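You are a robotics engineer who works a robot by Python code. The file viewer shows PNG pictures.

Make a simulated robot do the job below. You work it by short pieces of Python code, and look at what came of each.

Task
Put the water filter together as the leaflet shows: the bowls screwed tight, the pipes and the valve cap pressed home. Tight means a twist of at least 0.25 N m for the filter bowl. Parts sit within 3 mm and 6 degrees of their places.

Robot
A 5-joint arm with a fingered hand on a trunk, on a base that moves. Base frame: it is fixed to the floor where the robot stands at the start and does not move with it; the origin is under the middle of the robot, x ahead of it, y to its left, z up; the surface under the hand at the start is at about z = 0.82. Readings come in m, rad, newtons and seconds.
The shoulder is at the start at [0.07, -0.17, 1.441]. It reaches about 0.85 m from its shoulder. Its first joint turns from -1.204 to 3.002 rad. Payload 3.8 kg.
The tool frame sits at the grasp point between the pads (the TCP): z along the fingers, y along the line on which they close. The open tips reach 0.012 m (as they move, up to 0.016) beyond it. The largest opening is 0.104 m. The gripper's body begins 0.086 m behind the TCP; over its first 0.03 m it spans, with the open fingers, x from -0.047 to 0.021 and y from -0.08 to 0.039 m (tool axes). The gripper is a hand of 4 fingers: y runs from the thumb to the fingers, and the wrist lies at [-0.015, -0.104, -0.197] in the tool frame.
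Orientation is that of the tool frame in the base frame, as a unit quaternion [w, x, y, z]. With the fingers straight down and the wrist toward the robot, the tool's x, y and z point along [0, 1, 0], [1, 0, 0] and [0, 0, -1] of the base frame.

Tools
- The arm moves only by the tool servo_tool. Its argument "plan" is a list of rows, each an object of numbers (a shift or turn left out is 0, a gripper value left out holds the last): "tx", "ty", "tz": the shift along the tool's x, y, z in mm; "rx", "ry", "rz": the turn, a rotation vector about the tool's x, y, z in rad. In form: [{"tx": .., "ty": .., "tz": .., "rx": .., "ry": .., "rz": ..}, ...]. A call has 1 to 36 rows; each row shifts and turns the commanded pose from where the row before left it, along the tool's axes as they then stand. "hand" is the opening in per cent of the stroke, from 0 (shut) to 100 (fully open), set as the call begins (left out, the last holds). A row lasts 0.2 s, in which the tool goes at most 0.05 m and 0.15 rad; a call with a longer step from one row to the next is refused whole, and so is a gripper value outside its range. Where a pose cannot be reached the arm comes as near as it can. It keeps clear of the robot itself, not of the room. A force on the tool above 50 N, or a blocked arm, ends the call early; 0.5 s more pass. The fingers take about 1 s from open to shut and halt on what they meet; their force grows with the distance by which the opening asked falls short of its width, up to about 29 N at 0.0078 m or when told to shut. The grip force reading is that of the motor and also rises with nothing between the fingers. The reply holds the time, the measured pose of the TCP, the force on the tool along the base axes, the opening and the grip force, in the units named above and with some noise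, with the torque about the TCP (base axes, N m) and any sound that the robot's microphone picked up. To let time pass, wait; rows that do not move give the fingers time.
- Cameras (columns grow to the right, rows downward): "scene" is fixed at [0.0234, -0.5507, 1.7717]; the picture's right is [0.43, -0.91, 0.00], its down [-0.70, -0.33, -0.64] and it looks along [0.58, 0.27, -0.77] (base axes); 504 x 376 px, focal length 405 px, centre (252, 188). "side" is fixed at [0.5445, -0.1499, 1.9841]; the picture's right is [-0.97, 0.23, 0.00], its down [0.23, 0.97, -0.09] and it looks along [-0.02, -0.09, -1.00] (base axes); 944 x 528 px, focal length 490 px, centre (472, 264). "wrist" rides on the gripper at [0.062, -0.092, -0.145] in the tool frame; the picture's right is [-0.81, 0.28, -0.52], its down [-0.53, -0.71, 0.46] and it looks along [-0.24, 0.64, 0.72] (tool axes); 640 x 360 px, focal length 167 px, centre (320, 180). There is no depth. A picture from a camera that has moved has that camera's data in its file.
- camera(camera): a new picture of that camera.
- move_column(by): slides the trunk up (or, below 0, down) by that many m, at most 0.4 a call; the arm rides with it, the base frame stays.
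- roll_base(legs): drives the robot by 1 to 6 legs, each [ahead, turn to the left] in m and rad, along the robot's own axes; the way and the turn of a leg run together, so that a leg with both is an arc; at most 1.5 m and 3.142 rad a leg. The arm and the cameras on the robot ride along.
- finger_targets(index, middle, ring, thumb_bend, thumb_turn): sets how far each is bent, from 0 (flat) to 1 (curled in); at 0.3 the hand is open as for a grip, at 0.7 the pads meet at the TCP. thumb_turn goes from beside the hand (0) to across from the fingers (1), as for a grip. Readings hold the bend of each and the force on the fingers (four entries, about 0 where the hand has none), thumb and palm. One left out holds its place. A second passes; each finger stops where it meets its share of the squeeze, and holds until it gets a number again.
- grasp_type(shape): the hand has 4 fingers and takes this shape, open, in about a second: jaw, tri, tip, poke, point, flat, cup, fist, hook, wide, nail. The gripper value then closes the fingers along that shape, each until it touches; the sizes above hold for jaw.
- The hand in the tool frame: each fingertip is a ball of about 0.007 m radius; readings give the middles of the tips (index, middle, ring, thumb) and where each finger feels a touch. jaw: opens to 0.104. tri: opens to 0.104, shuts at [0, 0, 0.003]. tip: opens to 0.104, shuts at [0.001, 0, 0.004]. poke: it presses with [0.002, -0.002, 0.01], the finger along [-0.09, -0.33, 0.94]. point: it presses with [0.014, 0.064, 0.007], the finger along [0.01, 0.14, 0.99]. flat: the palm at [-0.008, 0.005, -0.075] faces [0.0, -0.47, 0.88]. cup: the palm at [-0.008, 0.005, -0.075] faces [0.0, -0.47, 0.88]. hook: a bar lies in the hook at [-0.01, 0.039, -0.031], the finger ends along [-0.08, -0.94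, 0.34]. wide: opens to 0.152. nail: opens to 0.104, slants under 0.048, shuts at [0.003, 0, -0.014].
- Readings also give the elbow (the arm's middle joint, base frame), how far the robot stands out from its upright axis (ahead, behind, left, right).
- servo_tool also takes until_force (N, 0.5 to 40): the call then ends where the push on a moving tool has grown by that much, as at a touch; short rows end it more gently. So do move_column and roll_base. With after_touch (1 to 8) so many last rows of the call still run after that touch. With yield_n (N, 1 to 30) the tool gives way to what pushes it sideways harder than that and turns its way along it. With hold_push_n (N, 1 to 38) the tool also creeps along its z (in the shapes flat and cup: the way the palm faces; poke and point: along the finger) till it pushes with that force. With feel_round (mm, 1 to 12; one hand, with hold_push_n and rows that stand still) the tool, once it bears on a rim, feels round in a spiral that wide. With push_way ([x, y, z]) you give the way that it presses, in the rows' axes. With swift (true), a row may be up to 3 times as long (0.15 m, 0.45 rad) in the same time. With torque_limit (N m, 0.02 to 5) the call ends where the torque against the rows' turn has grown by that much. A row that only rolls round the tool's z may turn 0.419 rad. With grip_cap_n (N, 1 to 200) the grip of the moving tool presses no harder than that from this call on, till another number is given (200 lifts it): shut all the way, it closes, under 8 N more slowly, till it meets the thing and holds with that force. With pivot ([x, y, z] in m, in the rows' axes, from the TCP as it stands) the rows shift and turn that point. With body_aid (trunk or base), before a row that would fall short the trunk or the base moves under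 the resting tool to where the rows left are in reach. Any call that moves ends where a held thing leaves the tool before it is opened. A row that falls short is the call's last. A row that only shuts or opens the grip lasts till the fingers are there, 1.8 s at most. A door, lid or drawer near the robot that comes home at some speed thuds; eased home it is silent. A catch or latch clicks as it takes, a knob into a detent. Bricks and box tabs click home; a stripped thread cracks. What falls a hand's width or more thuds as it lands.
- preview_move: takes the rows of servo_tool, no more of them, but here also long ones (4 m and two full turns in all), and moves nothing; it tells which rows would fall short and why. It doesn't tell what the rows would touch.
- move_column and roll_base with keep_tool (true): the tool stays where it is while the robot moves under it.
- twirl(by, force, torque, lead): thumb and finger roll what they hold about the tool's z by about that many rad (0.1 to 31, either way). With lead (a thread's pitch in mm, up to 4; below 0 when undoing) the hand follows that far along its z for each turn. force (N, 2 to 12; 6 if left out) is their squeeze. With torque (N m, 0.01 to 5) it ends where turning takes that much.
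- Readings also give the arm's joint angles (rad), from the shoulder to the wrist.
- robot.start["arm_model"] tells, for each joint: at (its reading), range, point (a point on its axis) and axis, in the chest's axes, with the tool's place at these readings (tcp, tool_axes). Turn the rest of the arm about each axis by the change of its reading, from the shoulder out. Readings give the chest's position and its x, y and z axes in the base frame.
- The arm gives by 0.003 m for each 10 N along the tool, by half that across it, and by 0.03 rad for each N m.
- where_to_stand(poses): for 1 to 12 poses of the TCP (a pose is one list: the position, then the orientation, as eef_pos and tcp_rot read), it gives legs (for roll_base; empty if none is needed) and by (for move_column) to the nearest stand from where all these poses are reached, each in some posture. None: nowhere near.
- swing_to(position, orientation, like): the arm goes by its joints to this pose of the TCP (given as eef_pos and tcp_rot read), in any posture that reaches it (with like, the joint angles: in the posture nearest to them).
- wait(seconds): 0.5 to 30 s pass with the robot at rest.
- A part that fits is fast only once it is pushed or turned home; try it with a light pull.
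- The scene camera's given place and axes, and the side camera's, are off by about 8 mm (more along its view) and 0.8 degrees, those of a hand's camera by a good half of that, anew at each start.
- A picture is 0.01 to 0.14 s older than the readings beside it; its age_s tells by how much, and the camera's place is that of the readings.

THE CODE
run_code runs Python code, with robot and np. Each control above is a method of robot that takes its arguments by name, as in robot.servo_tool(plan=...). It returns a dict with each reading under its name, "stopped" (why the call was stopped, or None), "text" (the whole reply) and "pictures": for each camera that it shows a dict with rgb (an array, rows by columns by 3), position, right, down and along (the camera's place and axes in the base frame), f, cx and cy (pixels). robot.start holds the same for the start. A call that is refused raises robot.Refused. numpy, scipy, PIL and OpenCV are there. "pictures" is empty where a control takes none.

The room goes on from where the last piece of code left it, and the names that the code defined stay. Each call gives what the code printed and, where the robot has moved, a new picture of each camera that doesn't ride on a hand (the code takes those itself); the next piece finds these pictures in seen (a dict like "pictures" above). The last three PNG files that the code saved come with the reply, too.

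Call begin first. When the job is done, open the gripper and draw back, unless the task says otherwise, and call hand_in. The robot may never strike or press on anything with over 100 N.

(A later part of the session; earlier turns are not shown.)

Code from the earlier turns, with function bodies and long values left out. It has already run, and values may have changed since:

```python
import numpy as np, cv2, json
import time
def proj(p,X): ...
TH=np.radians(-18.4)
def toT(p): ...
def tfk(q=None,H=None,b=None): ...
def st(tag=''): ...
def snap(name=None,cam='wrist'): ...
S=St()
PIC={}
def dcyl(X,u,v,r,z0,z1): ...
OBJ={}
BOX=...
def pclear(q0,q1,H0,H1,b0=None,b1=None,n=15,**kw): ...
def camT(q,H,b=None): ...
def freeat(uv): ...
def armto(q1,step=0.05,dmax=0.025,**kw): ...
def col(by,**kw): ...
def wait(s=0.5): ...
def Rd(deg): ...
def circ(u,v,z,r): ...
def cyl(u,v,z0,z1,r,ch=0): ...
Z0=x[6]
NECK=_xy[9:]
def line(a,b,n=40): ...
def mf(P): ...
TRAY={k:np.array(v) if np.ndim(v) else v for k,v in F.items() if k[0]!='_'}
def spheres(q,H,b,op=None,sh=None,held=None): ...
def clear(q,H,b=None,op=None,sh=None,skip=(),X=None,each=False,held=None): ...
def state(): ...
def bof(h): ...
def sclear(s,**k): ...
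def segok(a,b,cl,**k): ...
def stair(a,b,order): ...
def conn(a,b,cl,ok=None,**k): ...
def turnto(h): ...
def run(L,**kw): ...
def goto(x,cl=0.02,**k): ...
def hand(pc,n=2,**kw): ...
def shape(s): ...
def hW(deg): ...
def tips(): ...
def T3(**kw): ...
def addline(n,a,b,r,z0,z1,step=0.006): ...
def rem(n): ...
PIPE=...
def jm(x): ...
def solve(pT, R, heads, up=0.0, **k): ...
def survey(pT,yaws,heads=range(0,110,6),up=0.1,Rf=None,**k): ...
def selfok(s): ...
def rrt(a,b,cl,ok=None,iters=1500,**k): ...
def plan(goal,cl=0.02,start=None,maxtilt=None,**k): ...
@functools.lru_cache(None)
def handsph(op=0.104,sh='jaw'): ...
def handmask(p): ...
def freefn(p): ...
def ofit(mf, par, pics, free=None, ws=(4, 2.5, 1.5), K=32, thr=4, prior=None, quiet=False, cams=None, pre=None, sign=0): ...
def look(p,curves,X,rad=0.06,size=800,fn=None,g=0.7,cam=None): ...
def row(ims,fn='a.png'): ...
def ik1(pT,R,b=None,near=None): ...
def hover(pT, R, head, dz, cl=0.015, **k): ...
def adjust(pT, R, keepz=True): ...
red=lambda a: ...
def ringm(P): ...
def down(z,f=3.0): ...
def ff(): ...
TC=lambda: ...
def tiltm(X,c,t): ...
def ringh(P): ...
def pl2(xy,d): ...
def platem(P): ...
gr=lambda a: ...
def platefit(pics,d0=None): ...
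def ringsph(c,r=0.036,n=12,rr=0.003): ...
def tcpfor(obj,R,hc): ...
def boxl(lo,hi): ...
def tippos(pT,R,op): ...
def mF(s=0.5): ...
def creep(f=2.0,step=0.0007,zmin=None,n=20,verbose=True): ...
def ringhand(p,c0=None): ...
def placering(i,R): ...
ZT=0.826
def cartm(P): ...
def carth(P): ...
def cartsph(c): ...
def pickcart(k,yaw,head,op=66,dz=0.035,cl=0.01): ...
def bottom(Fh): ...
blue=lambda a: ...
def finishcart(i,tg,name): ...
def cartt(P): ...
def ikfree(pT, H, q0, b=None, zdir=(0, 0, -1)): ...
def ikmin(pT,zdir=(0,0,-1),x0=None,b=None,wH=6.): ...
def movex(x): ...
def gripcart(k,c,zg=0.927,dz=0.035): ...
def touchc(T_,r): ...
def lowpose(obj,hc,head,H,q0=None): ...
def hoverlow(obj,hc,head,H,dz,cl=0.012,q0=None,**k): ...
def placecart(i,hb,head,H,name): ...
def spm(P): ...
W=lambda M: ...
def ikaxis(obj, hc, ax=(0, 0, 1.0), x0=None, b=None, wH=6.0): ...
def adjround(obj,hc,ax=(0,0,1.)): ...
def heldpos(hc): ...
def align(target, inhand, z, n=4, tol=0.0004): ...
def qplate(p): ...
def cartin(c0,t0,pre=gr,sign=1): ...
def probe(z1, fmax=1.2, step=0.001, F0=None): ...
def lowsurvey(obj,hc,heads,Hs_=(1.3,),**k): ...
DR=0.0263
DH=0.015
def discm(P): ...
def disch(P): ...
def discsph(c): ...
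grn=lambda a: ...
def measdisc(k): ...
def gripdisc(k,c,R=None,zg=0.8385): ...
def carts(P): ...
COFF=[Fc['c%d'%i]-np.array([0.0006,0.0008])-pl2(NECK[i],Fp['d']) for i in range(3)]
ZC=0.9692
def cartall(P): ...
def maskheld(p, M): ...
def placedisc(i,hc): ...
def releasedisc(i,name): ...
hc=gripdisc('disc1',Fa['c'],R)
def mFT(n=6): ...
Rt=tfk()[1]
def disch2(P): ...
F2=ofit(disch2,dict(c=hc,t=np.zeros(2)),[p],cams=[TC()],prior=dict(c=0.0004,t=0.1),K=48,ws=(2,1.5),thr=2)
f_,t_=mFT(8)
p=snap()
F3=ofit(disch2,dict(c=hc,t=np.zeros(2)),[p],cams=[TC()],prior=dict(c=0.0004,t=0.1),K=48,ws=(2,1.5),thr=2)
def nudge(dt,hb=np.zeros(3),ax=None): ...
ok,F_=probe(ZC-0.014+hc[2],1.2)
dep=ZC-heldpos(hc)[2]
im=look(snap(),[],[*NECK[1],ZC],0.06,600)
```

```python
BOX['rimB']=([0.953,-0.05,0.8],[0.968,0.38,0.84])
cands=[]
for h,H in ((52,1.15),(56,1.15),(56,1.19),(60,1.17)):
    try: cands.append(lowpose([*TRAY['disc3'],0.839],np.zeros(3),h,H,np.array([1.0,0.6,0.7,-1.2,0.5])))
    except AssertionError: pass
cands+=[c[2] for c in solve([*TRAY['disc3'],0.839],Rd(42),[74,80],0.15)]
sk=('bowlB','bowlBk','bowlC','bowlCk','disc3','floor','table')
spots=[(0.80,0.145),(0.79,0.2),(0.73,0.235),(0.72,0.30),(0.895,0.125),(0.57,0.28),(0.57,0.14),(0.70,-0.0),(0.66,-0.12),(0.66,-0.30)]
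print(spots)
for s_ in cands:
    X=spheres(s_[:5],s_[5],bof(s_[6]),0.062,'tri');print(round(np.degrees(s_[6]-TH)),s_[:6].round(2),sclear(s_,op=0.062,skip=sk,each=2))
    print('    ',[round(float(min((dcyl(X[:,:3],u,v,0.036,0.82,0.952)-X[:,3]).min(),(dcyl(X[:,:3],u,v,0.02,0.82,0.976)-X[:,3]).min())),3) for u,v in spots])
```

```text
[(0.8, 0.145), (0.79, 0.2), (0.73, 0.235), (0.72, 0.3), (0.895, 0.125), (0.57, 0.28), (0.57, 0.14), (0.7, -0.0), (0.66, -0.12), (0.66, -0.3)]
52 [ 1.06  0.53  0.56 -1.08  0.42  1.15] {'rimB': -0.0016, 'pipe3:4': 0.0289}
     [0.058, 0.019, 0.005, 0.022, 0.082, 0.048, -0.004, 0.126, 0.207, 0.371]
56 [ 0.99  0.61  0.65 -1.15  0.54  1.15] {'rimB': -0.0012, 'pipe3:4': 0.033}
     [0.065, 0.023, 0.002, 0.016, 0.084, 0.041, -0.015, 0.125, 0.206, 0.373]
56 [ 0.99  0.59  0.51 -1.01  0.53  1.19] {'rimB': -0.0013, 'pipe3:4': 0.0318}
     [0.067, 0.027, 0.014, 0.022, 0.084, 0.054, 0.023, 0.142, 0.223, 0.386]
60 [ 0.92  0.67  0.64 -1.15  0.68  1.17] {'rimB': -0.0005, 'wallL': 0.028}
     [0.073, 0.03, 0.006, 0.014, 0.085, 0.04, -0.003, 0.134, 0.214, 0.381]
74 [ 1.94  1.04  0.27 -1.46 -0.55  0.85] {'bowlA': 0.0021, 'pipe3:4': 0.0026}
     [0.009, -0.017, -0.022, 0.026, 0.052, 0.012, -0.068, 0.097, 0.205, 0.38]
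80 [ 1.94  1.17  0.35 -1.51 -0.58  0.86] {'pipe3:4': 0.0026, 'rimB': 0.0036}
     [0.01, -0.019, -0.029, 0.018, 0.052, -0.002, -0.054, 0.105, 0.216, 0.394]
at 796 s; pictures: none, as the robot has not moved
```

```python
BH=0.1485
def bowlm(P): z=P['z'];return [cyl(*P['c'],z+0.1155,z+0.1227,0.0336,0.002),circ(*P['c'],z+BH,0.0191),cyl(*P['c'],z,z+0.012,0.0355)]
def bowlsph(hb): return np.r_[[[hb[0],hb[1],hb[2]-z,0.034] for z in (0.034,0.06,0.09)],ringsph(hb-[0,0,0.005],0.036,12,0.005),ringsph(hb-[0,0,0.118],0.034,10,0.005)]
def setbowl(k,c,z=ZT): TRAY[k]=np.array(c[:2]);OBJ[k]=[*c[:2],0.036,0.82,z+0.125];OBJ[k+'k']=[*c[:2],0.02,z+0.12,z+0.15]
def measbowl(k):
    wait();st();p=snap();Fa=ofit(bowlm,dict(c=TRAY[k],z=ZT),[p],free=['c'],ws=(3,2,1.5));print('moved',Fa['c']-TRAY[k])
    return Fa,look(p,bowlm(Fa),[*Fa['c'],0.91],0.1,700)
def gripbowl(k,c,zg=0.966,f=12):
    adjround([*c,tfk()[0][2]],[-0.0005,-0.0003,0])
    r=down(zg,4);assert not r['stopped']
    hand(0,3,grip_cap_n=f);wait(0.6);st();S.op=0.04
    pT,Rt=tfk();T_=[S.r['touch']]
    col(0.008);T_.append(wait()['touch']);col(0.02);T_.append(wait()['touch']);st();rem(k);rem(k+'k')
    hb=np.r_[touchc(T_,0.019),pT[2]-ZT];print('hb',hb,Rt.T@(np.r_[c,ZT]-pT));S.held=bowlsph(hb)
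    return hb
QFAR=np.array([0.88,0.54,0.82,-1.21,0.57])
hand(52)
assert hoverlow([*TRAY['bowlB'],0.966],np.zeros(3),47,1.3,0.04,cl=0.015,q0=QFAR)
Fa,im=measbowl('bowlB');row([im])
```

```text
t=814 T [0.8926 0.2197 1.0061] read [0.8933 0.2205 1.0064] yaw -2.7 tilt 0.1 q [ 0.8951  0.5205  0.8011 -1.1903  0.5435] H 1.3400 F [0.0, 0.2, -1.2] open 0.0537 grip 0.0 stop None ['mean force: [0.15, 0.08, 0.18]']
fit n 75 med 0.44 inl 0.53 {'c': [0.8912, 0.2187]}
moved [-0.0011 -0.0007]
at 814 s; pictures: scene, side, a.png
```

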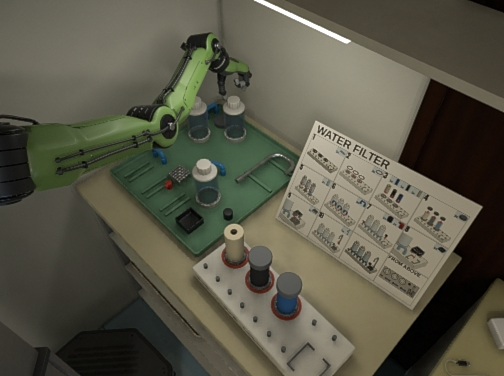

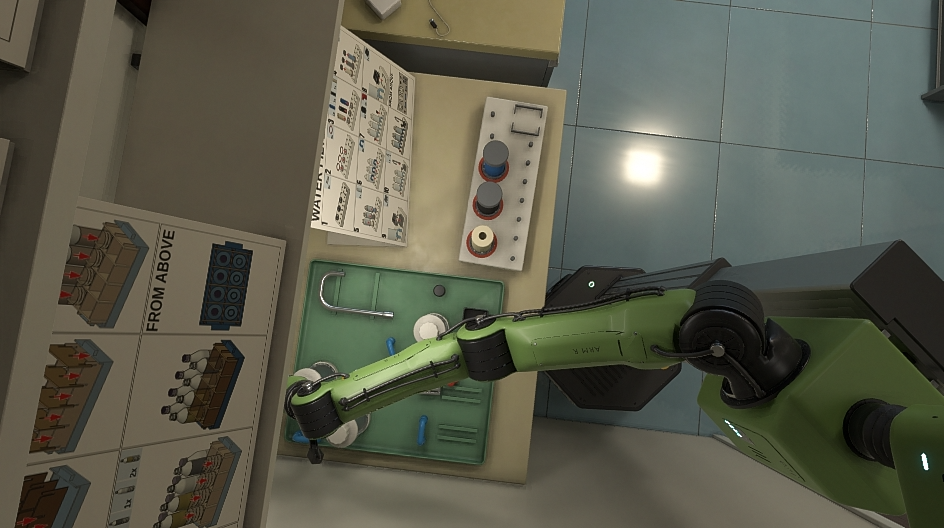

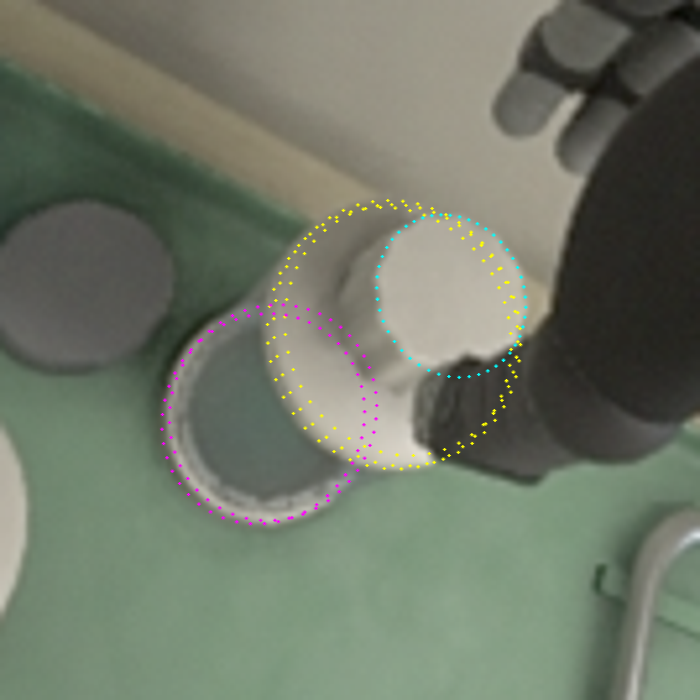

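```python
def straight(obj,hb,n=4,cl=0.004,**k):
    # carry the held point in a straight line, upright
    a=heldpos(hb);X=[np.r_[S.q,S.H]]
    for t in np.linspace(0,1,n+1)[1:]: X.append(ikaxis(a*(1-t)+np.array(obj)*t,hb,x0=X[-1],wH=1e3))
    c=min(pclear(X[i],X[i+1],S.H,S.H,n=6,**k) for i in range(n));print('straight',c,X[-1]);assert c[0]>cl and abs(X[-1][5]-S.H)<0.002
    for x in X[1:]:
        if not armto(x[:5],dmax=0.012): return False
    return True
def setdown(k,hb,z=ZT):
    down(z+hb[2]+0.003,4);w=mF(1.0)[2];print('weight',w);creep(w+1.2,0.001,z+hb[2]-0.003)
    c=heldpos(hb);hand(52,4);S.held=None;wait();setbowl(k,c,z);col(0.035);wait();st()
hb=gripbowl('bowlB',Fa['c'])
assert straight([0.895,0.127,heldpos(hb)[2]],hb)
setdown('bowlB',hb)
Fa,im=measbowl('bowlB');setbowl('bowlB',Fa['c']);PIC['bB']=snap();row([im])
```

```text
t=820 T [0.8915 0.2193 0.966 ] read [0.8909 0.2198 0.9657] yaw -2.9 tilt 0.0 q [ 0.8903  0.5207  0.8078 -1.1955  0.547 ] H 1.3007 F [-0.1, -0.4, -0.2] open 0.0319 grip 12.0 stop None ['mean force: [0.06, -0.25, -0.05]', 'touch: [[0.0068, 0.0186, 0.004], [-0.007, 0.0181, 0.004], -, [-0.0007, -0.0195, 0.0027]]']
 t=823 T [0.8917 0.2194 0.9939] read [0.8919 0.2195 0.9932] yaw -2.9 tilt 0.1 q [ 0.8909  0.5205  0.8063 -1.1948  0.5467] H 1.3287 F [0.3, 0.3, -1.4] open 0.0315 grip 12.3 stop None ['mean force: [-0.29, 0.12, -1.48]', 'touch: [[0.0072, 0.0185, 0.0041], [-0.0071, 0.0182, 0.0042], -, [-0.0006, -0.0198, 0.0027]]']
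hb [-0.0001 -0.0001  0.14  ] [-0.0005 -0.0002  0.14  ]
straight (0.0203, 'disc3') [ 0.7792  0.6463  0.917  -1.3218  0.7927  1.3287]
weight -1.21
  z 0.9692 read 0.9697 F [-0.3 -0.1 -1.1]
  z 0.9682 read 0.9675 F [-0.4 -0.2 -0.9]
  z 0.9673 read 0.9673 F [ 0.4  0.1 -1.1]
  z 0.9663 read 0.9662 F [ 0.1  0.  -1.1]
  z 0.9655 read 0.9661 F [ 0.  -0.6  0.5]
 t=838 T [0.8953 0.1269 1.0004] read [0.8952 0.1262 1.0003] yaw -19.9 tilt 0.1 q [ 0.7799  0.6468  0.9166 -1.3235  0.7917] H 1.3350 F [0.7, 0.2, -0.7] open 0.0543 grip 0.0 stop None ['mean force: [-0.02, 0.14, -0.49]']
 t=838 T [0.8953 0.1269 1.0004] read [0.8951 0.1262 1.0003] yaw -19.9 tilt 0.1 q [ 0.7799  0.6468  0.9166 -1.3235  0.7917] H 1.3350 F [0.2, 0.0, 0.1] open 0.0543 grip 0.1 stop None ['mean force: [-0.1, 0.08, -0.47]']
fit n 71 med 0.50 inl 0.51 {'c': [0.8952, 0.1249]}
moved [ 0.0003 -0.0017]
at 838 s; pictures: scene, side, a.png
```

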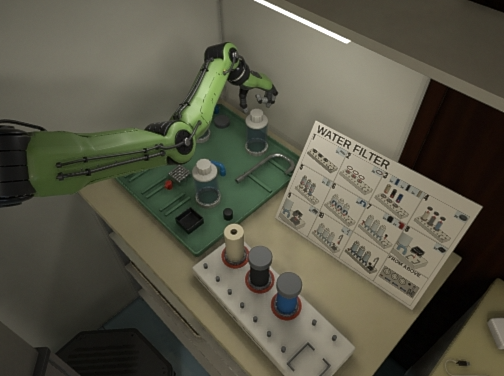

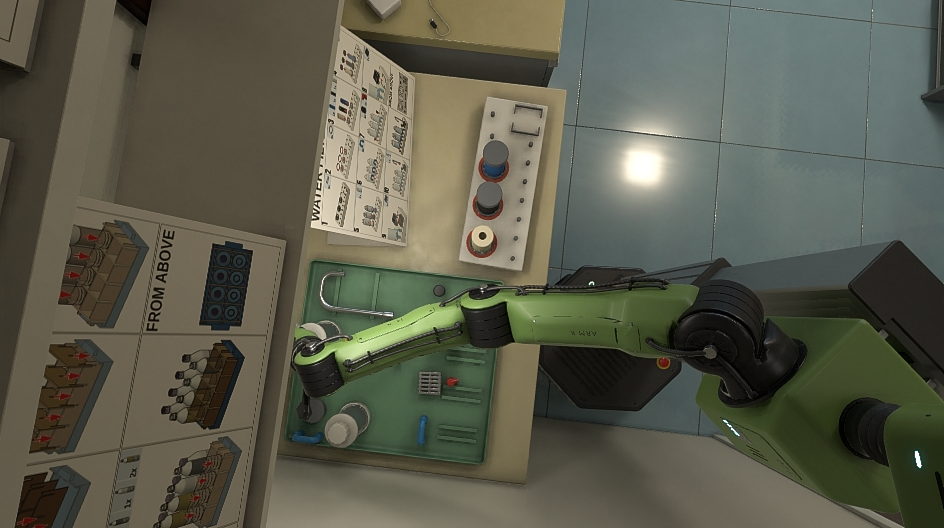

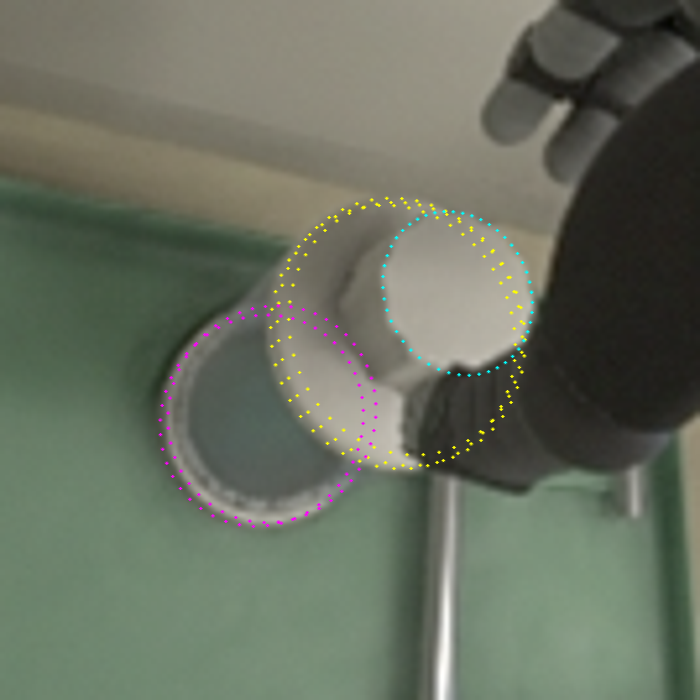

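```python
setbowl('bowlB',[0.8951,0.1262])
assert hoverlow([*TRAY['bowlC'],0.966],np.zeros(3),None,1.31,0.04,cl=0.012,q0=QFAR)
Fa,im=measbowl('bowlC');assert np.linalg.norm(Fa['c']-TRAY['bowlC'])<0.003
hb=gripbowl('bowlC',(Fa['c']+TRAY['bowlC'])/2)
assert straight([0.803,0.155,heldpos(hb)[2]],hb)
setdown('bowlC',hb)
Fa,im2=measbowl('bowlC');PIC['bC']=snap();row([im,im2])
```

```text
t=842 T [0.8086 0.3048 1.0062] read [0.8069 0.3047 1.0049] yaw 9.7 tilt 0.0 q [ 0.7228  0.3801  1.1742 -1.3446  0.4809] H 1.3500 F [-0.7, 0.4, 0.4] open 0.0543 grip 0.1 stop None ['mean force: [-0.23, 0.18, 0.13]']
fit n 79 med 0.47 inl 0.53 {'c': [0.8099, 0.3055]}
moved [0.0007 0.0008]
 t=849 T [0.8097 0.3061 0.966 ] read [0.8094 0.3062 0.9663] yaw 9.8 tilt 0.1 q [ 0.7293  0.3789  1.1654 -1.342   0.4782] H 1.3091 F [0.5, 1.6, -0.2] open 0.0316 grip 12.1 stop None ['mean force: [-0.28, 0.52, -0.64]', 'touch: [[0.0072, 0.0182, 0.0044], [-0.0064, 0.0179, 0.0041], -, [-0.0002, -0.0211, 0.0033]]']
 t=852 T [0.8096 0.306  0.9939] read [0.8094 0.3057 0.9935] yaw 9.7 tilt 0.1 q [ 0.7291  0.379   1.1652 -1.3417  0.4785] H 1.3371 F [0.4, -0.8, -0.8] open 0.0315 grip 11.6 stop None ['mean force: [0.0, -0.23, -1.11]', 'touch: [[0.0071, 0.0178, 0.0046], [-0.0058, 0.0182, 0.0037], -, [0.0016, -0.0208, 0.0027]]']
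hb [ 0.0004 -0.0009  0.14  ] [-0.001  -0.0002  0.14  ]
straight (0.0234, 'pipe1:0') [ 0.5032  0.6112  1.4272 -1.6268  0.9893  1.3371]
weight -1.1
  z 0.9689 read 0.9669 F [ 0.1 -0.2 -0.8]
  z 0.9679 read 0.9666 F [-0.1 -0.2 -1. ]
  z 0.9669 read 0.9662 F [ 0.2  0.  -1.1]
  z 0.9659 read 0.9658 F [-0.  -0.2 -0.9]
  z 0.9649 read 0.9652 F [0.5 0.5 1.4]
 t=869 T [0.8033 0.1544 0.9998] read [0.8039 0.1549 0.9984] yaw -22.1 tilt 0.0 q [ 0.5021  0.6107  1.4281 -1.6272  0.9897] H 1.3434 F [-0.6, -0.4, -0.6] open 0.055 grip 0.1 stop None ['mean force: [0.22, 0.34, -0.22]']
 t=869 T [0.8033 0.1543 0.9998] read [0.8024 0.1536 0.9997] yaw -22.1 tilt 0.0 q [ 0.5021  0.6107  1.4281 -1.6272  0.9897] H 1.3434 F [0.7, 0.3, 0.8] open 0.055 grip 0.0 stop None ['mean force: [-0.1, -0.53, 0.08]']
fit n 74 med 0.53 inl 0.47 {'c': [0.8032, 0.1539]}
moved [ 0.0007 -0.0011]
at 869 s; pictures: scene, side, a.png
```

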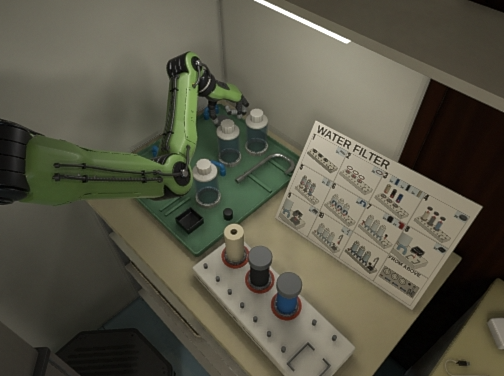

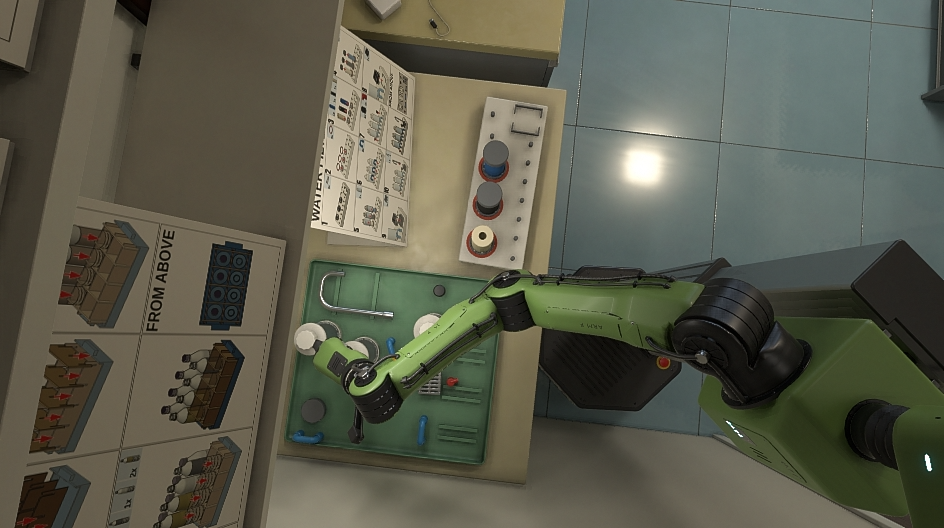

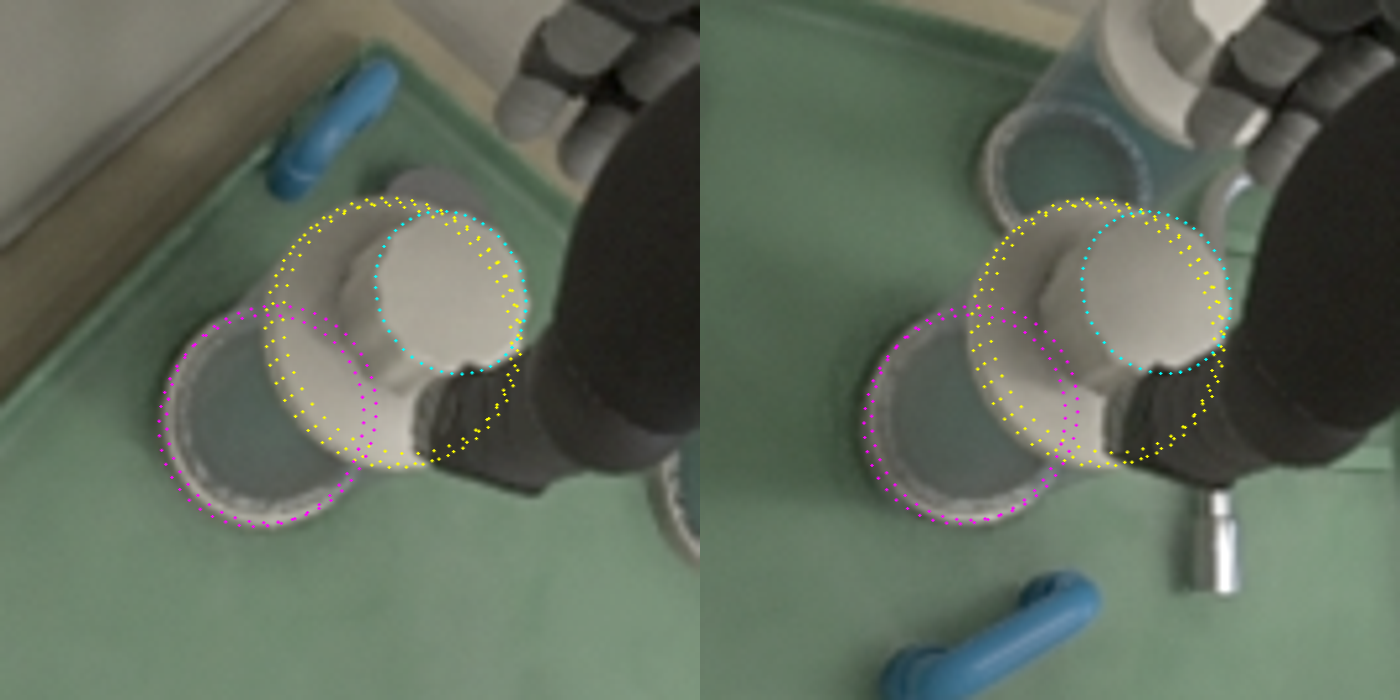

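```python
setbowl('bowlC',[0.803,0.1545]);hand(60)
assert hoverlow([*TRAY['disc3'],0.839],np.zeros(3),57,1.185,0.05,cl=0.015,q0=np.array([1.0,0.6,0.55,-1.05,0.53]))
Fa,im=measdisc('disc3');p=snap('d3');print(sclear(state(),each=True))
row([look(p,discm(Fa)+[line([0.953,0.2,0.84],[0.953,0.38,0.84]),np.concatenate(tippos(np.r_[Fa['c'],0.8385],tfk()[1],0.062))]+[circ(*q_,ZT,0.009) for q_ in PIPE['pipe3']],[*Fa['c'],0.835],0.1,1000,g=0.5)])
```

```text
t=878 T [0.9026 0.2944 0.889 ] read [0.9022 0.2939 0.8893] yaw -0.4 tilt 0.0 q [ 0.9627  0.6114  0.5687 -1.0585  0.5763] H 1.2350 F [-0.3, 0.5, 0.0] open 0.0645 grip 0.0 stop None ['mean force: [-0.17, -0.43, 0.04]']
fit n 25 med 0.18 inl 0.64 {'c': [0.9028, 0.2968]}
moved [0.0001 0.0023]
{'wallB': 0.0347, 'wallL': 0.0359, 'pipe3:4': 0.0373, 'disc3': 0.0382, 'rimB': 0.0393}
at 878 s; pictures: scene, side, a.png
```

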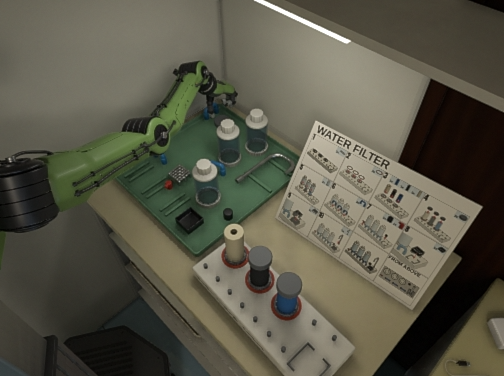

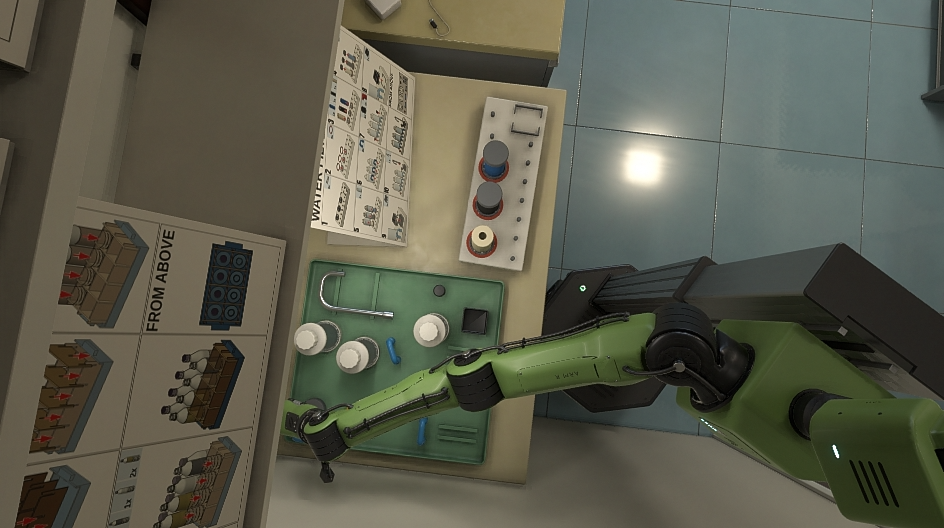

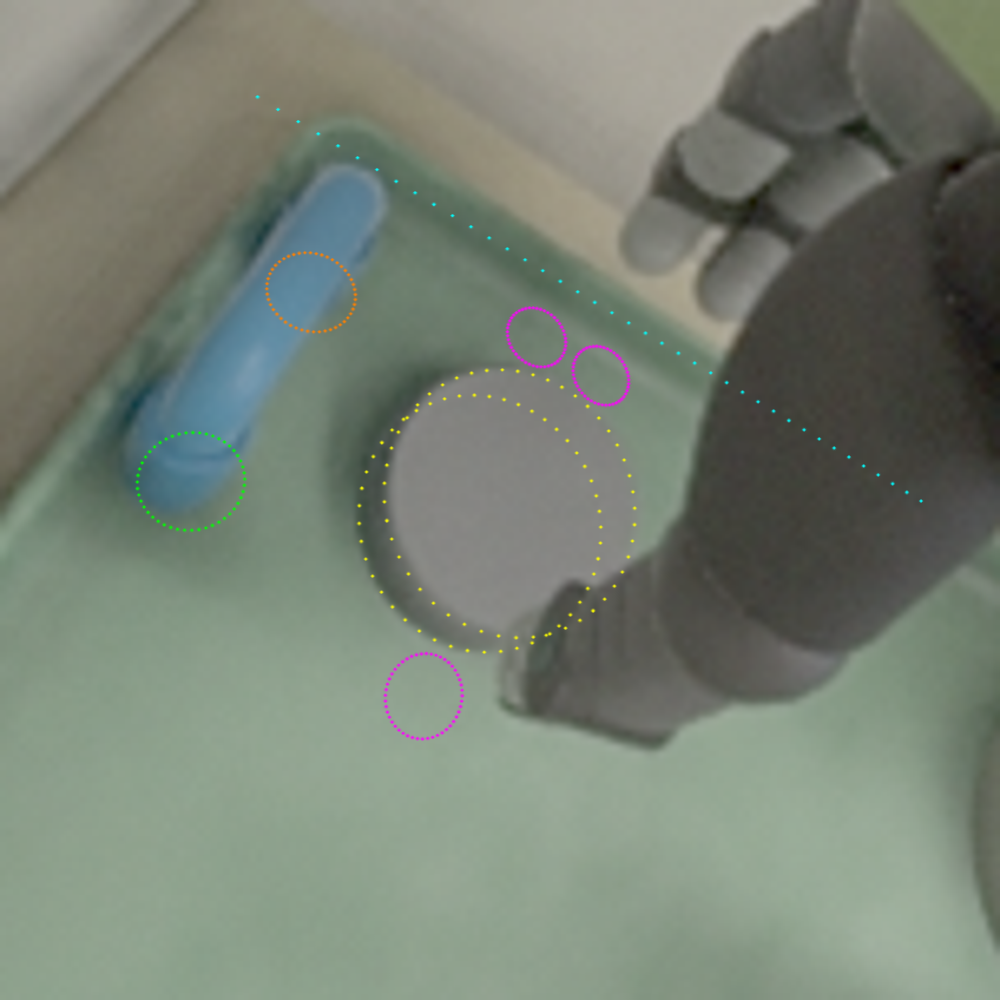

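```python
hc=gripdisc('disc3',Fa['c']-[0,0.0005],None,0.839)
DR=0.0269
assert hoverlow([*NECK[0],ZC],hc,12,1.38,0.05,cl=0.015,maxtilt=25)
def placedisc(i,hc):
    Fh={'c':hc.copy(),'t':np.zeros(2)}
    def inh(p):
        F2=ofit(disch,dict(c=hc,t=np.zeros(2)),[p],cams=[TC()],prior=dict(c=0.0004,t=0.01),K=48,ws=(2,1.5),quiet=True);Fh.update(F2);print('   vision',(F2['c']*1000).round(1));return np.r_[0.3*F2['c'][:2]+0.7*hc[:2],hc[2]],np.array([0,0,1.])
    def tar(p):
        F2=ofit(cartall,dict(d=np.zeros(2),dz=0.),[maskheld(p,disch(Fh))],ws=(2.5,1.5),prior=dict(dz=0.0004),quiet=True);Fq=qplate(p)
        c1=NECK[i]+COFF[i]+F2['d'];c2=pl2(NECK[i],Fq['d'])+COFF[i];print('   cart-plate',((c1-c2)*1000).round(1));return 0.4*c1+0.6*c2
    down(ZC+0.007+hc[2],4)
    p,c,hb,ax=align(tar,inh,ZC+0.005,n=3,tol=0.0006)
    ok,F_=probe(ZC-0.015+hc[2],1.1);print(ok,F_,'bottom under top by',ZC-heldpos(hb)[2])
    return look(snap(),[],[*NECK[i],ZC],0.06,600),ZC-heldpos(hb)[2]
im,dep=placedisc(0,hc)
row([im,releasedisc(0,'cbeige')] if dep>0.0105 else [im])
```

```text
Traceback (most recent call last):
  File "code88", line 2, in <module>
    hc=gripdisc('disc3',Fa['c']-[0,0.0005],None,0.839)
  File "code74", line 14, in gripdisc
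    r=down(zg,4);assert not r['stopped']
                        ^^^^^^^^^^^^^^^^
AssertionError
at 883 s; pictures: scene, side
```

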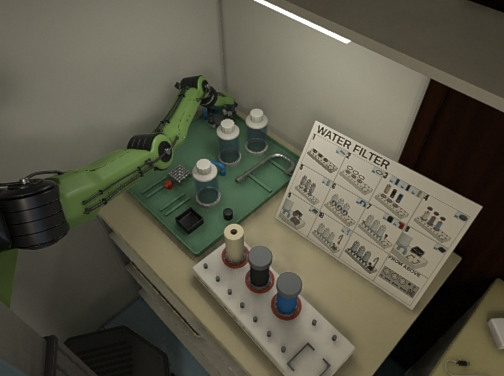

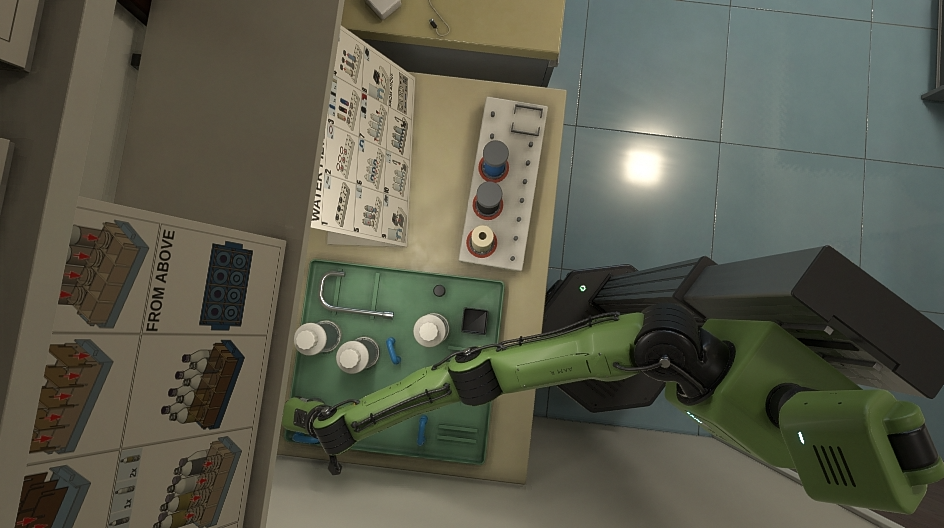

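```python
st();print(mF(),S.r['finger forces'],S.r.get('touch'),sclear(state(),each=True,skip=('floor','table')))
p=snap();row([look(p,discm(Fa),[*Fa['c'],0.835],0.07,700,g=0.5)])
```

```text
t=883 T [0.9031 0.2967 0.8424] read [0.9028 0.2965 0.8426] yaw 0.1 tilt 0.6 q [ 0.9582  0.6103  0.5822 -1.0561  0.5731] H 1.1860 F [-0.8, 0.5, 1.6] open 0.0646 grip 0.1 stop the force on the tool changed by as much as was asked; the commanded pose is now the measured one ['touch: [-, [-0.0088, 0.0525, -0.0012], -, -]', 'stopped: the force on the tool changed by as much as was asked; the commanded pose is now the measured one']
[-1.4292  0.178   1.8   ] [0.1, 2.4, 0.0, 0.0, 0.1, 0.0] [None, [-0.0089, 0.0521, -0.0008], None, None] {'rimB': 0.0002, 'disc3': 0.0062, 'pipe3:4': 0.0315, 'wallB': 0.0346, 'wallL': 0.0347}
at 883 s; pictures: scene, side, a.png
```

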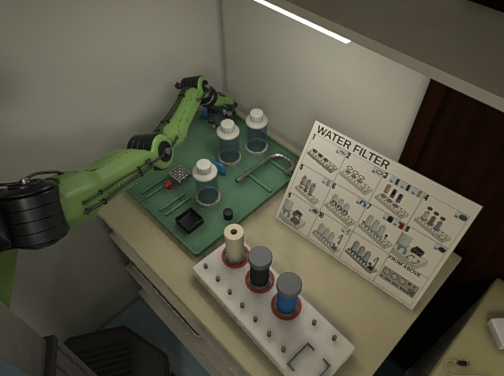

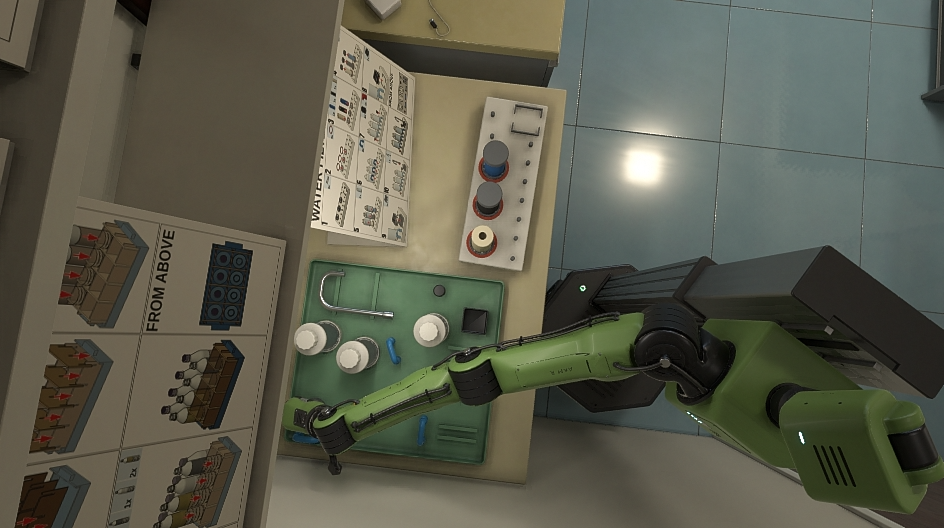

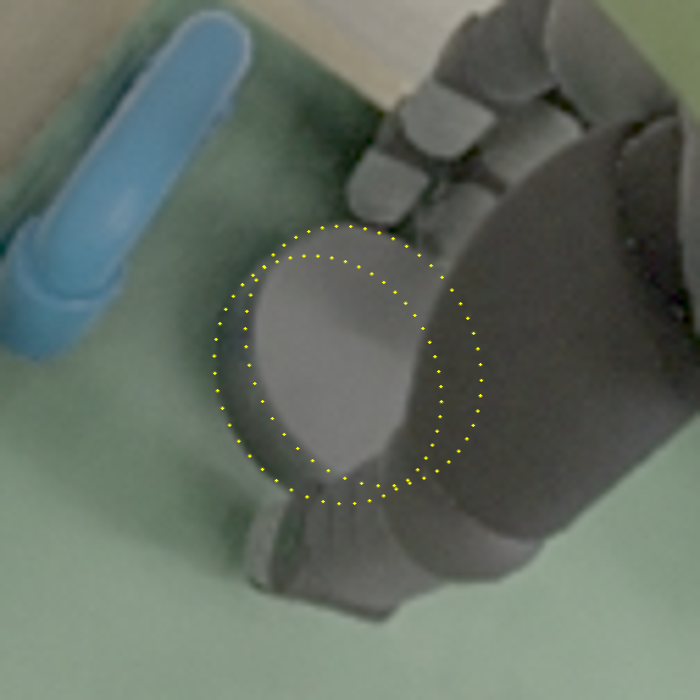

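```python
BOX['rimB']=([0.953,-0.05,0.8],[0.968,0.38,0.844])
for k in ('rimF','rimL','rimR'): BOX[k][1][2]=0.844
hand(55,3);print(mF(),S.r['finger forces'])
col(0.8398-tfk()[0][2]);print(mF(),S.r['finger forces'])
hand(0,3,grip_cap_n=8);wait(0.6);st();S.op=0.054
pT,Rt=tfk();T_=[S.r['touch']]
col(0.01);T_.append(wait()['touch']);col(0.03);T_.append(wait()['touch']);st();rem('disc3')
hc=np.r_[touchc(T_[1:],DR),pT[2]-ZT];print('hc',hc);S.held=discsph(hc)
assert S.r['opening']>0.044
DR=0.0269
assert hoverlow([*NECK[0],ZC],hc,12,1.38,0.05,cl=0.015,maxtilt=25)
def placedisc(i,hc):
    Fh={'c':hc.copy(),'t':np.zeros(2)}
    def inh(p):
        F2=ofit(disch,dict(c=hc,t=np.zeros(2)),[p],cams=[TC()],prior=dict(c=0.0004,t=0.01),K=48,ws=(2,1.5),quiet=True);Fh.update(F2);print('   vision',(F2['c']*1000).round(1));return np.r_[0.3*F2['c'][:2]+0.7*hc[:2],hc[2]],np.array([0,0,1.])
    def tar(p):
        F2=ofit(cartall,dict(d=np.zeros(2),dz=0.),[maskheld(p,disch(Fh))],ws=(2.5,1.5),prior=dict(dz=0.0004),quiet=True);Fq=qplate(p)
        c1=NECK[i]+COFF[i]+F2['d'];c2=pl2(NECK[i],Fq['d'])+COFF[i];print('   cart-plate',((c1-c2)*1000).round(1));return 0.4*c1+0.6*c2
    down(ZC+0.007+hc[2],4)
    p,c,hb,ax=align(tar,inh,ZC+0.005,n=3,tol=0.0006)
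    ok,F_=probe(ZC-0.015+hc[2],1.1);print(ok,F_,'bottom under top by',ZC-heldpos(hb)[2])
    return look(snap(),[],[*NECK[i],ZC],0.06,600),ZC-heldpos(hb)[2]
im,dep=placedisc(0,hc)
row([im,releasedisc(0,'cbeige')] if dep>0.0105 else [im])
```

```text
[-1.5086 -0.2805  1.05  ] [0.1, 2.0, 0.0, 0.1, 0.1, 0.0]
[-2.0714 -0.2359  3.87  ] [0.1, 4.2, 0.0, 0.1, 0.0, 0.0]
 t=889 T [0.9031 0.2967 0.84  ] read [0.9031 0.2965 0.8394] yaw 0.1 tilt 0.6 q [ 0.9581  0.6104  0.5831 -1.0569  0.5732] H 1.1834 F [0.9, 0.7, 0.5] open 0.0476 grip 8.5 stop None ['mean force: [0.2, -0.4, 0.72]', 'touch: [[0.0064, 0.0251, 0.0042], [-0.0082, 0.0263, 0.0041], -, [0.0, -0.0287, 0.0013]]']
 t=892 T [0.9031 0.2964 0.8796] read [0.9039 0.2962 0.8771] yaw 0.1 tilt 0.5 q [ 0.96    0.6104  0.5784 -1.0545  0.5723] H 1.2234 F [-0.6, 0.2, -0.2] open 0.0474 grip 8.0 stop None ['mean force: [0.05, -0.06, -0.19]', 'touch: [[0.0065, 0.0252, 0.0029], [-0.0082, 0.0257, 0.0041], -, [-0.0007, -0.0273, 0.0022]]']
hc [-0.0006 -0.0005  0.014 ]
   cart-plate [ 0.6 -0.7]
   vision [-0.5 -0.5 14.1]
  align err [-0.2 -1.2] tilt 0.1 hb [-0.6 -0.5 14. ]
   cart-plate [ 0.4 -0.7]
   vision [-0.5 -0.5 14.1]
  align err [0.4 0.1] tilt 0.1 hb [-0.6 -0.5 14. ]
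  contact at 0.9719 [0.1 0.5 2.4]
False [0.0509 0.5281 2.365 ] bottom under top by 0.011377841880962913
 t=940 T [ 0.5529 -0.1225  1.0166] read [ 0.5536 -0.1232  1.0151] yaw -25.5 tilt 0.1 q [-0.0623  0.4487  2.1633 -1.6094  0.8031] H 1.4160 F [0.5, 0.4, 0.1] open 0.0662 grip 0.1 stop None ['mean force: [-0.03, -0.01, 0.38]']
fit n 24 med 0.07 inl 1.00 {'c': [0.5511, -0.1226], 'z': 0.959}
cap off neck [-0.0015 -0.0006]
at 940 s; pictures: scene, side, a.png
```

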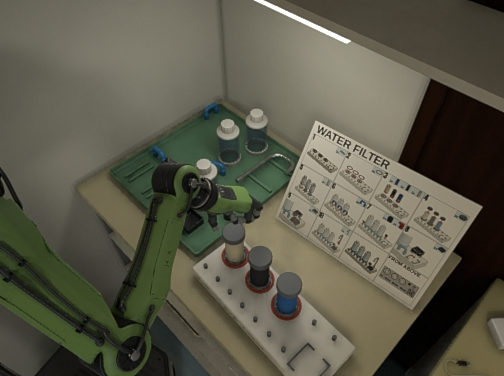

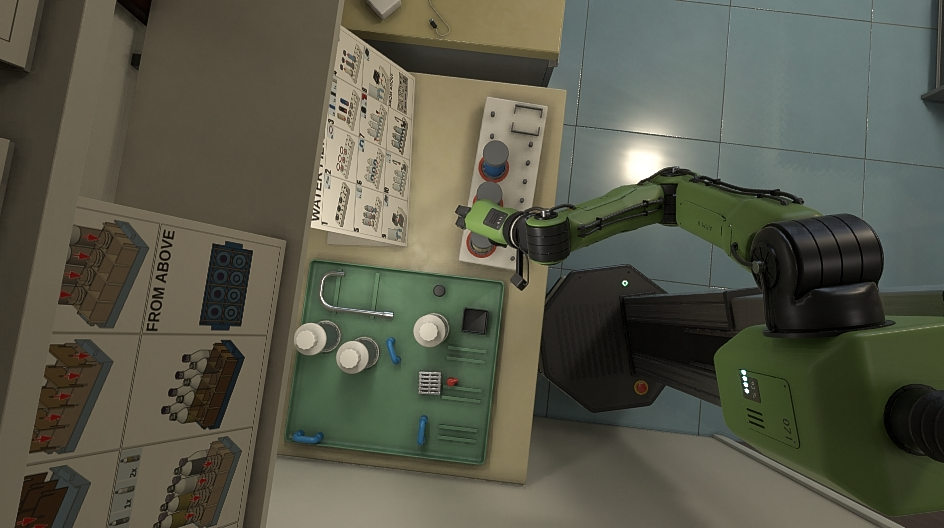

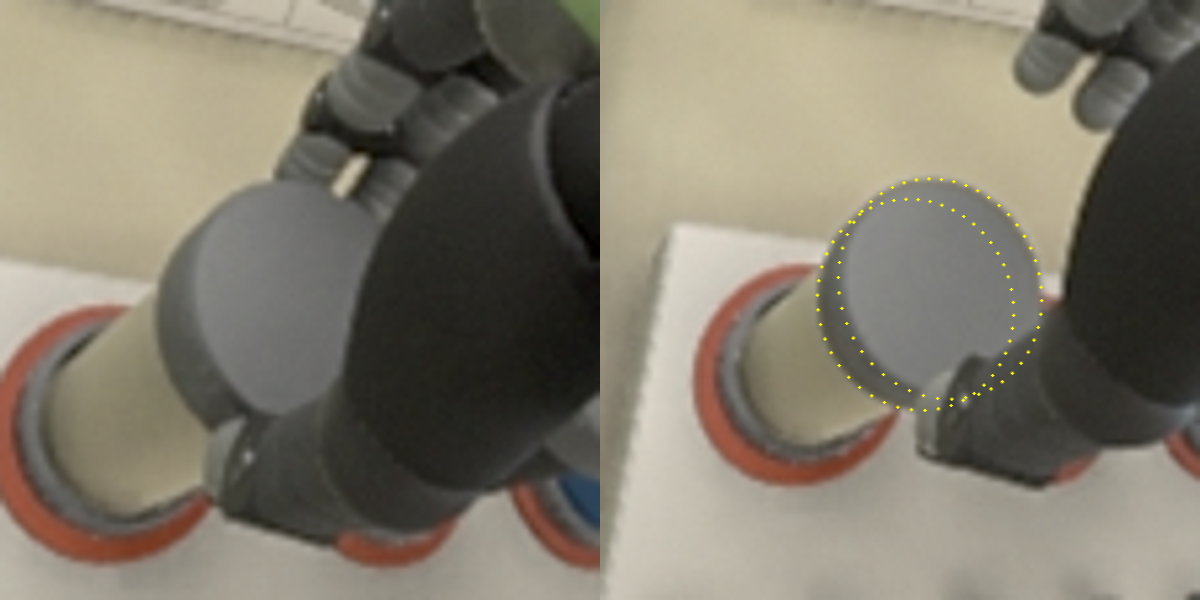

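```python
def findviews(pts,n,box,minvis=None,cl=0.03,seed=0,lo=(-1.05,-0.2,0.5,-1.8,-1.5),hi=(1.0,2.4,2.4,1.6,2.9),b=None,Hr=(1.0,1.47)):
    rs=np.random.RandomState(seed);V=[];pts=np.array(pts)
    for i in range(n):
        q=rs.uniform(lo,hi);c=camT(q,0.,b);P=c['position']
        if not(box[0][0]<P[0]<box[1][0] and box[0][1]<P[1]<box[1][1]): continue
        H=rs.uniform(box[0][2],box[1][2])-P[2]
        if not Hr[0]<H<Hr[1]: continue
        c['position']=P+[0,0,H];z=(pts-c['position'])@c['along']
        if z.min()<0.03: continue
        if (freeat(proj(c,pts))>5).sum()>=(minvis or len(pts)) and selfok(q) and clear(q,H,b)[0]>cl: V.append((z.mean(),np.r_[q,H],c['position']))
    return sorted(V,key=lambda t:t[0])
pts=[[*NECK[i],z] for i in range(3) for z in (0.86,0.975)]
t=time.time();V=findviews(pts,60000,((0.30,-0.4,0.89),(0.46,-0.05,0.96)));print(len(V),time.time()-t)
for v in V[:8]: print(v,np.abs(v[1][:5]-S.q).sum())
```

```text
3 32.701098680496216
(np.float64(0.2321593632439399), array([-0.6396,  0.6948,  1.2509,  1.1383, -1.3472,  1.4521]), array([ 0.3197, -0.3421,  0.9378])) 6.633755768527792
(np.float64(0.23949401320197083), array([-0.699 ,  0.9153,  1.2606,  1.2676, -1.3731,  1.3868]), array([ 0.3588, -0.396 ,  0.9327])) 7.05924510998708
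(np.float64(0.254131134987126), array([-0.636 ,  0.783 ,  1.1914,  1.166 , -0.8273,  1.4589]), array([ 0.3094, -0.3573,  0.9474])) 6.2856833262827845
at 940 s; pictures: none, as the robot has not moved
```

```python
V=findviews(pts,30000,((0.28,-0.4,0.93),(0.44,0.0,1.04)),lo=(-1.0,0.0,1.0,-1.8,-0.5),hi=(0.5,2.2,2.45,0.8,1.8));print(len(V))
V=sorted(V,key=lambda v:v[2][2])
for v in V[:10]: print(v,np.abs(v[1][:5]-S.q).sum())
```

```text
2
(np.float64(0.17768642274373705), array([-0.5032,  1.096 ,  1.3236,  0.4339,  0.4285,  1.4112]), array([ 0.4134, -0.3539,  1.0217])) 4.345713554153413
(np.float64(0.1706424849005922), array([-0.5862,  1.2413,  1.5554,  0.5983, -0.1048,  1.3942]), array([ 0.4386, -0.3387,  1.0364])) 5.039939077045355
at 940 s; pictures: none, as the robot has not moved
```

```python
hand(90)
VV=[V[0][1],np.array([-0.6244,1.2527,2.1874,-0.9891,0.7096,1.38])]
pv=[]
for x in VV:
    if goto(x,0.03): wait();st();pv.append(snap())
ps=snap(cam='scene')
def ringsall(P): return [tiltm(cyl(*P['c%d'%i],P['z%d'%i]-0.004,P['z%d'%i],0.0357),np.r_[P['c%d'%i],P['z%d'%i]],P['t%d'%i]) for i in range(3)]
def capsall(P): return [tiltm(cyl(*P['c%d'%i],P['z%d'%i]-DH,P['z%d'%i],DR,0.001),np.r_[P['c%d'%i],P['z%d'%i]],P['t%d'%i]) for i in range(3)]
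def par3(z): return {k+str(i):v for i in range(3) for k,v in (('c',NECK[i].copy()),('z',z),('t',np.zeros(2)))}
pr={k+str(i):v for i in range(3) for k,v in (('c',0.002),('z',0.003),('t',0.05))}
Fr=ofit(ringsall,par3(Z0+0.004),pv+[ps],pre=red,sign=-1,ws=(2,1.5),prior=pr)
Fk=ofit(capsall,par3(ZC+0.003),pv+[ps],ws=(2.5,1.5),prior=pr)
print(NECK)
row([look(q_,[],[*NECK[1],0.91],0.16,900,g=0.7) for q_ in pv])
```

```text
t=953 T [ 0.588  -0.3413  0.9701] read [ 0.5871 -0.341   0.97  ] yaw 51.2 tilt 38.9 q [-0.5037  1.0964  1.3232  0.4348  0.4288] H 1.4112 F [0.3, 0.1, -0.7] open 0.0941 grip 0.0 stop None ['mean force: [0.0, -0.14, -0.27]']
ends too close (0.0343, 'cblue:cap') (0.019, 'cblack:cap')
NO PATH
fit n 130 med 0.17 inl 0.93 {'c0': [0.5526, -0.1229], 'z0': 0.8656, 't0': [-0.0035, -0.0575], 'c1': [0.5468, -0.2119], 'z1': 0.8633, 't1': [0.0077, -0.0044], 'c2': [0.5414, -0.3012], 'z2': 0.8632, 't2': [0.0166, -0.0168]}
fit n 168 med 0.20 inl 0.80 {'c0': [0.5498, -0.1236], 'z0': 0.9728, 't0': [-0.0282, -0.0318], 'c1': [0.5451, -0.213], 'z1': 0.9732, 't1': [0.0293, -0.0275], 'c2': [0.5395, -0.3018], 'z2': 0.973, 't2': [0.0117, -0.0267]}
[[ 0.5524 -0.1227]
 [ 0.5456 -0.2123]
 [ 0.539  -0.302 ]]
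at 953 s; pictures: scene, side, a.png
```

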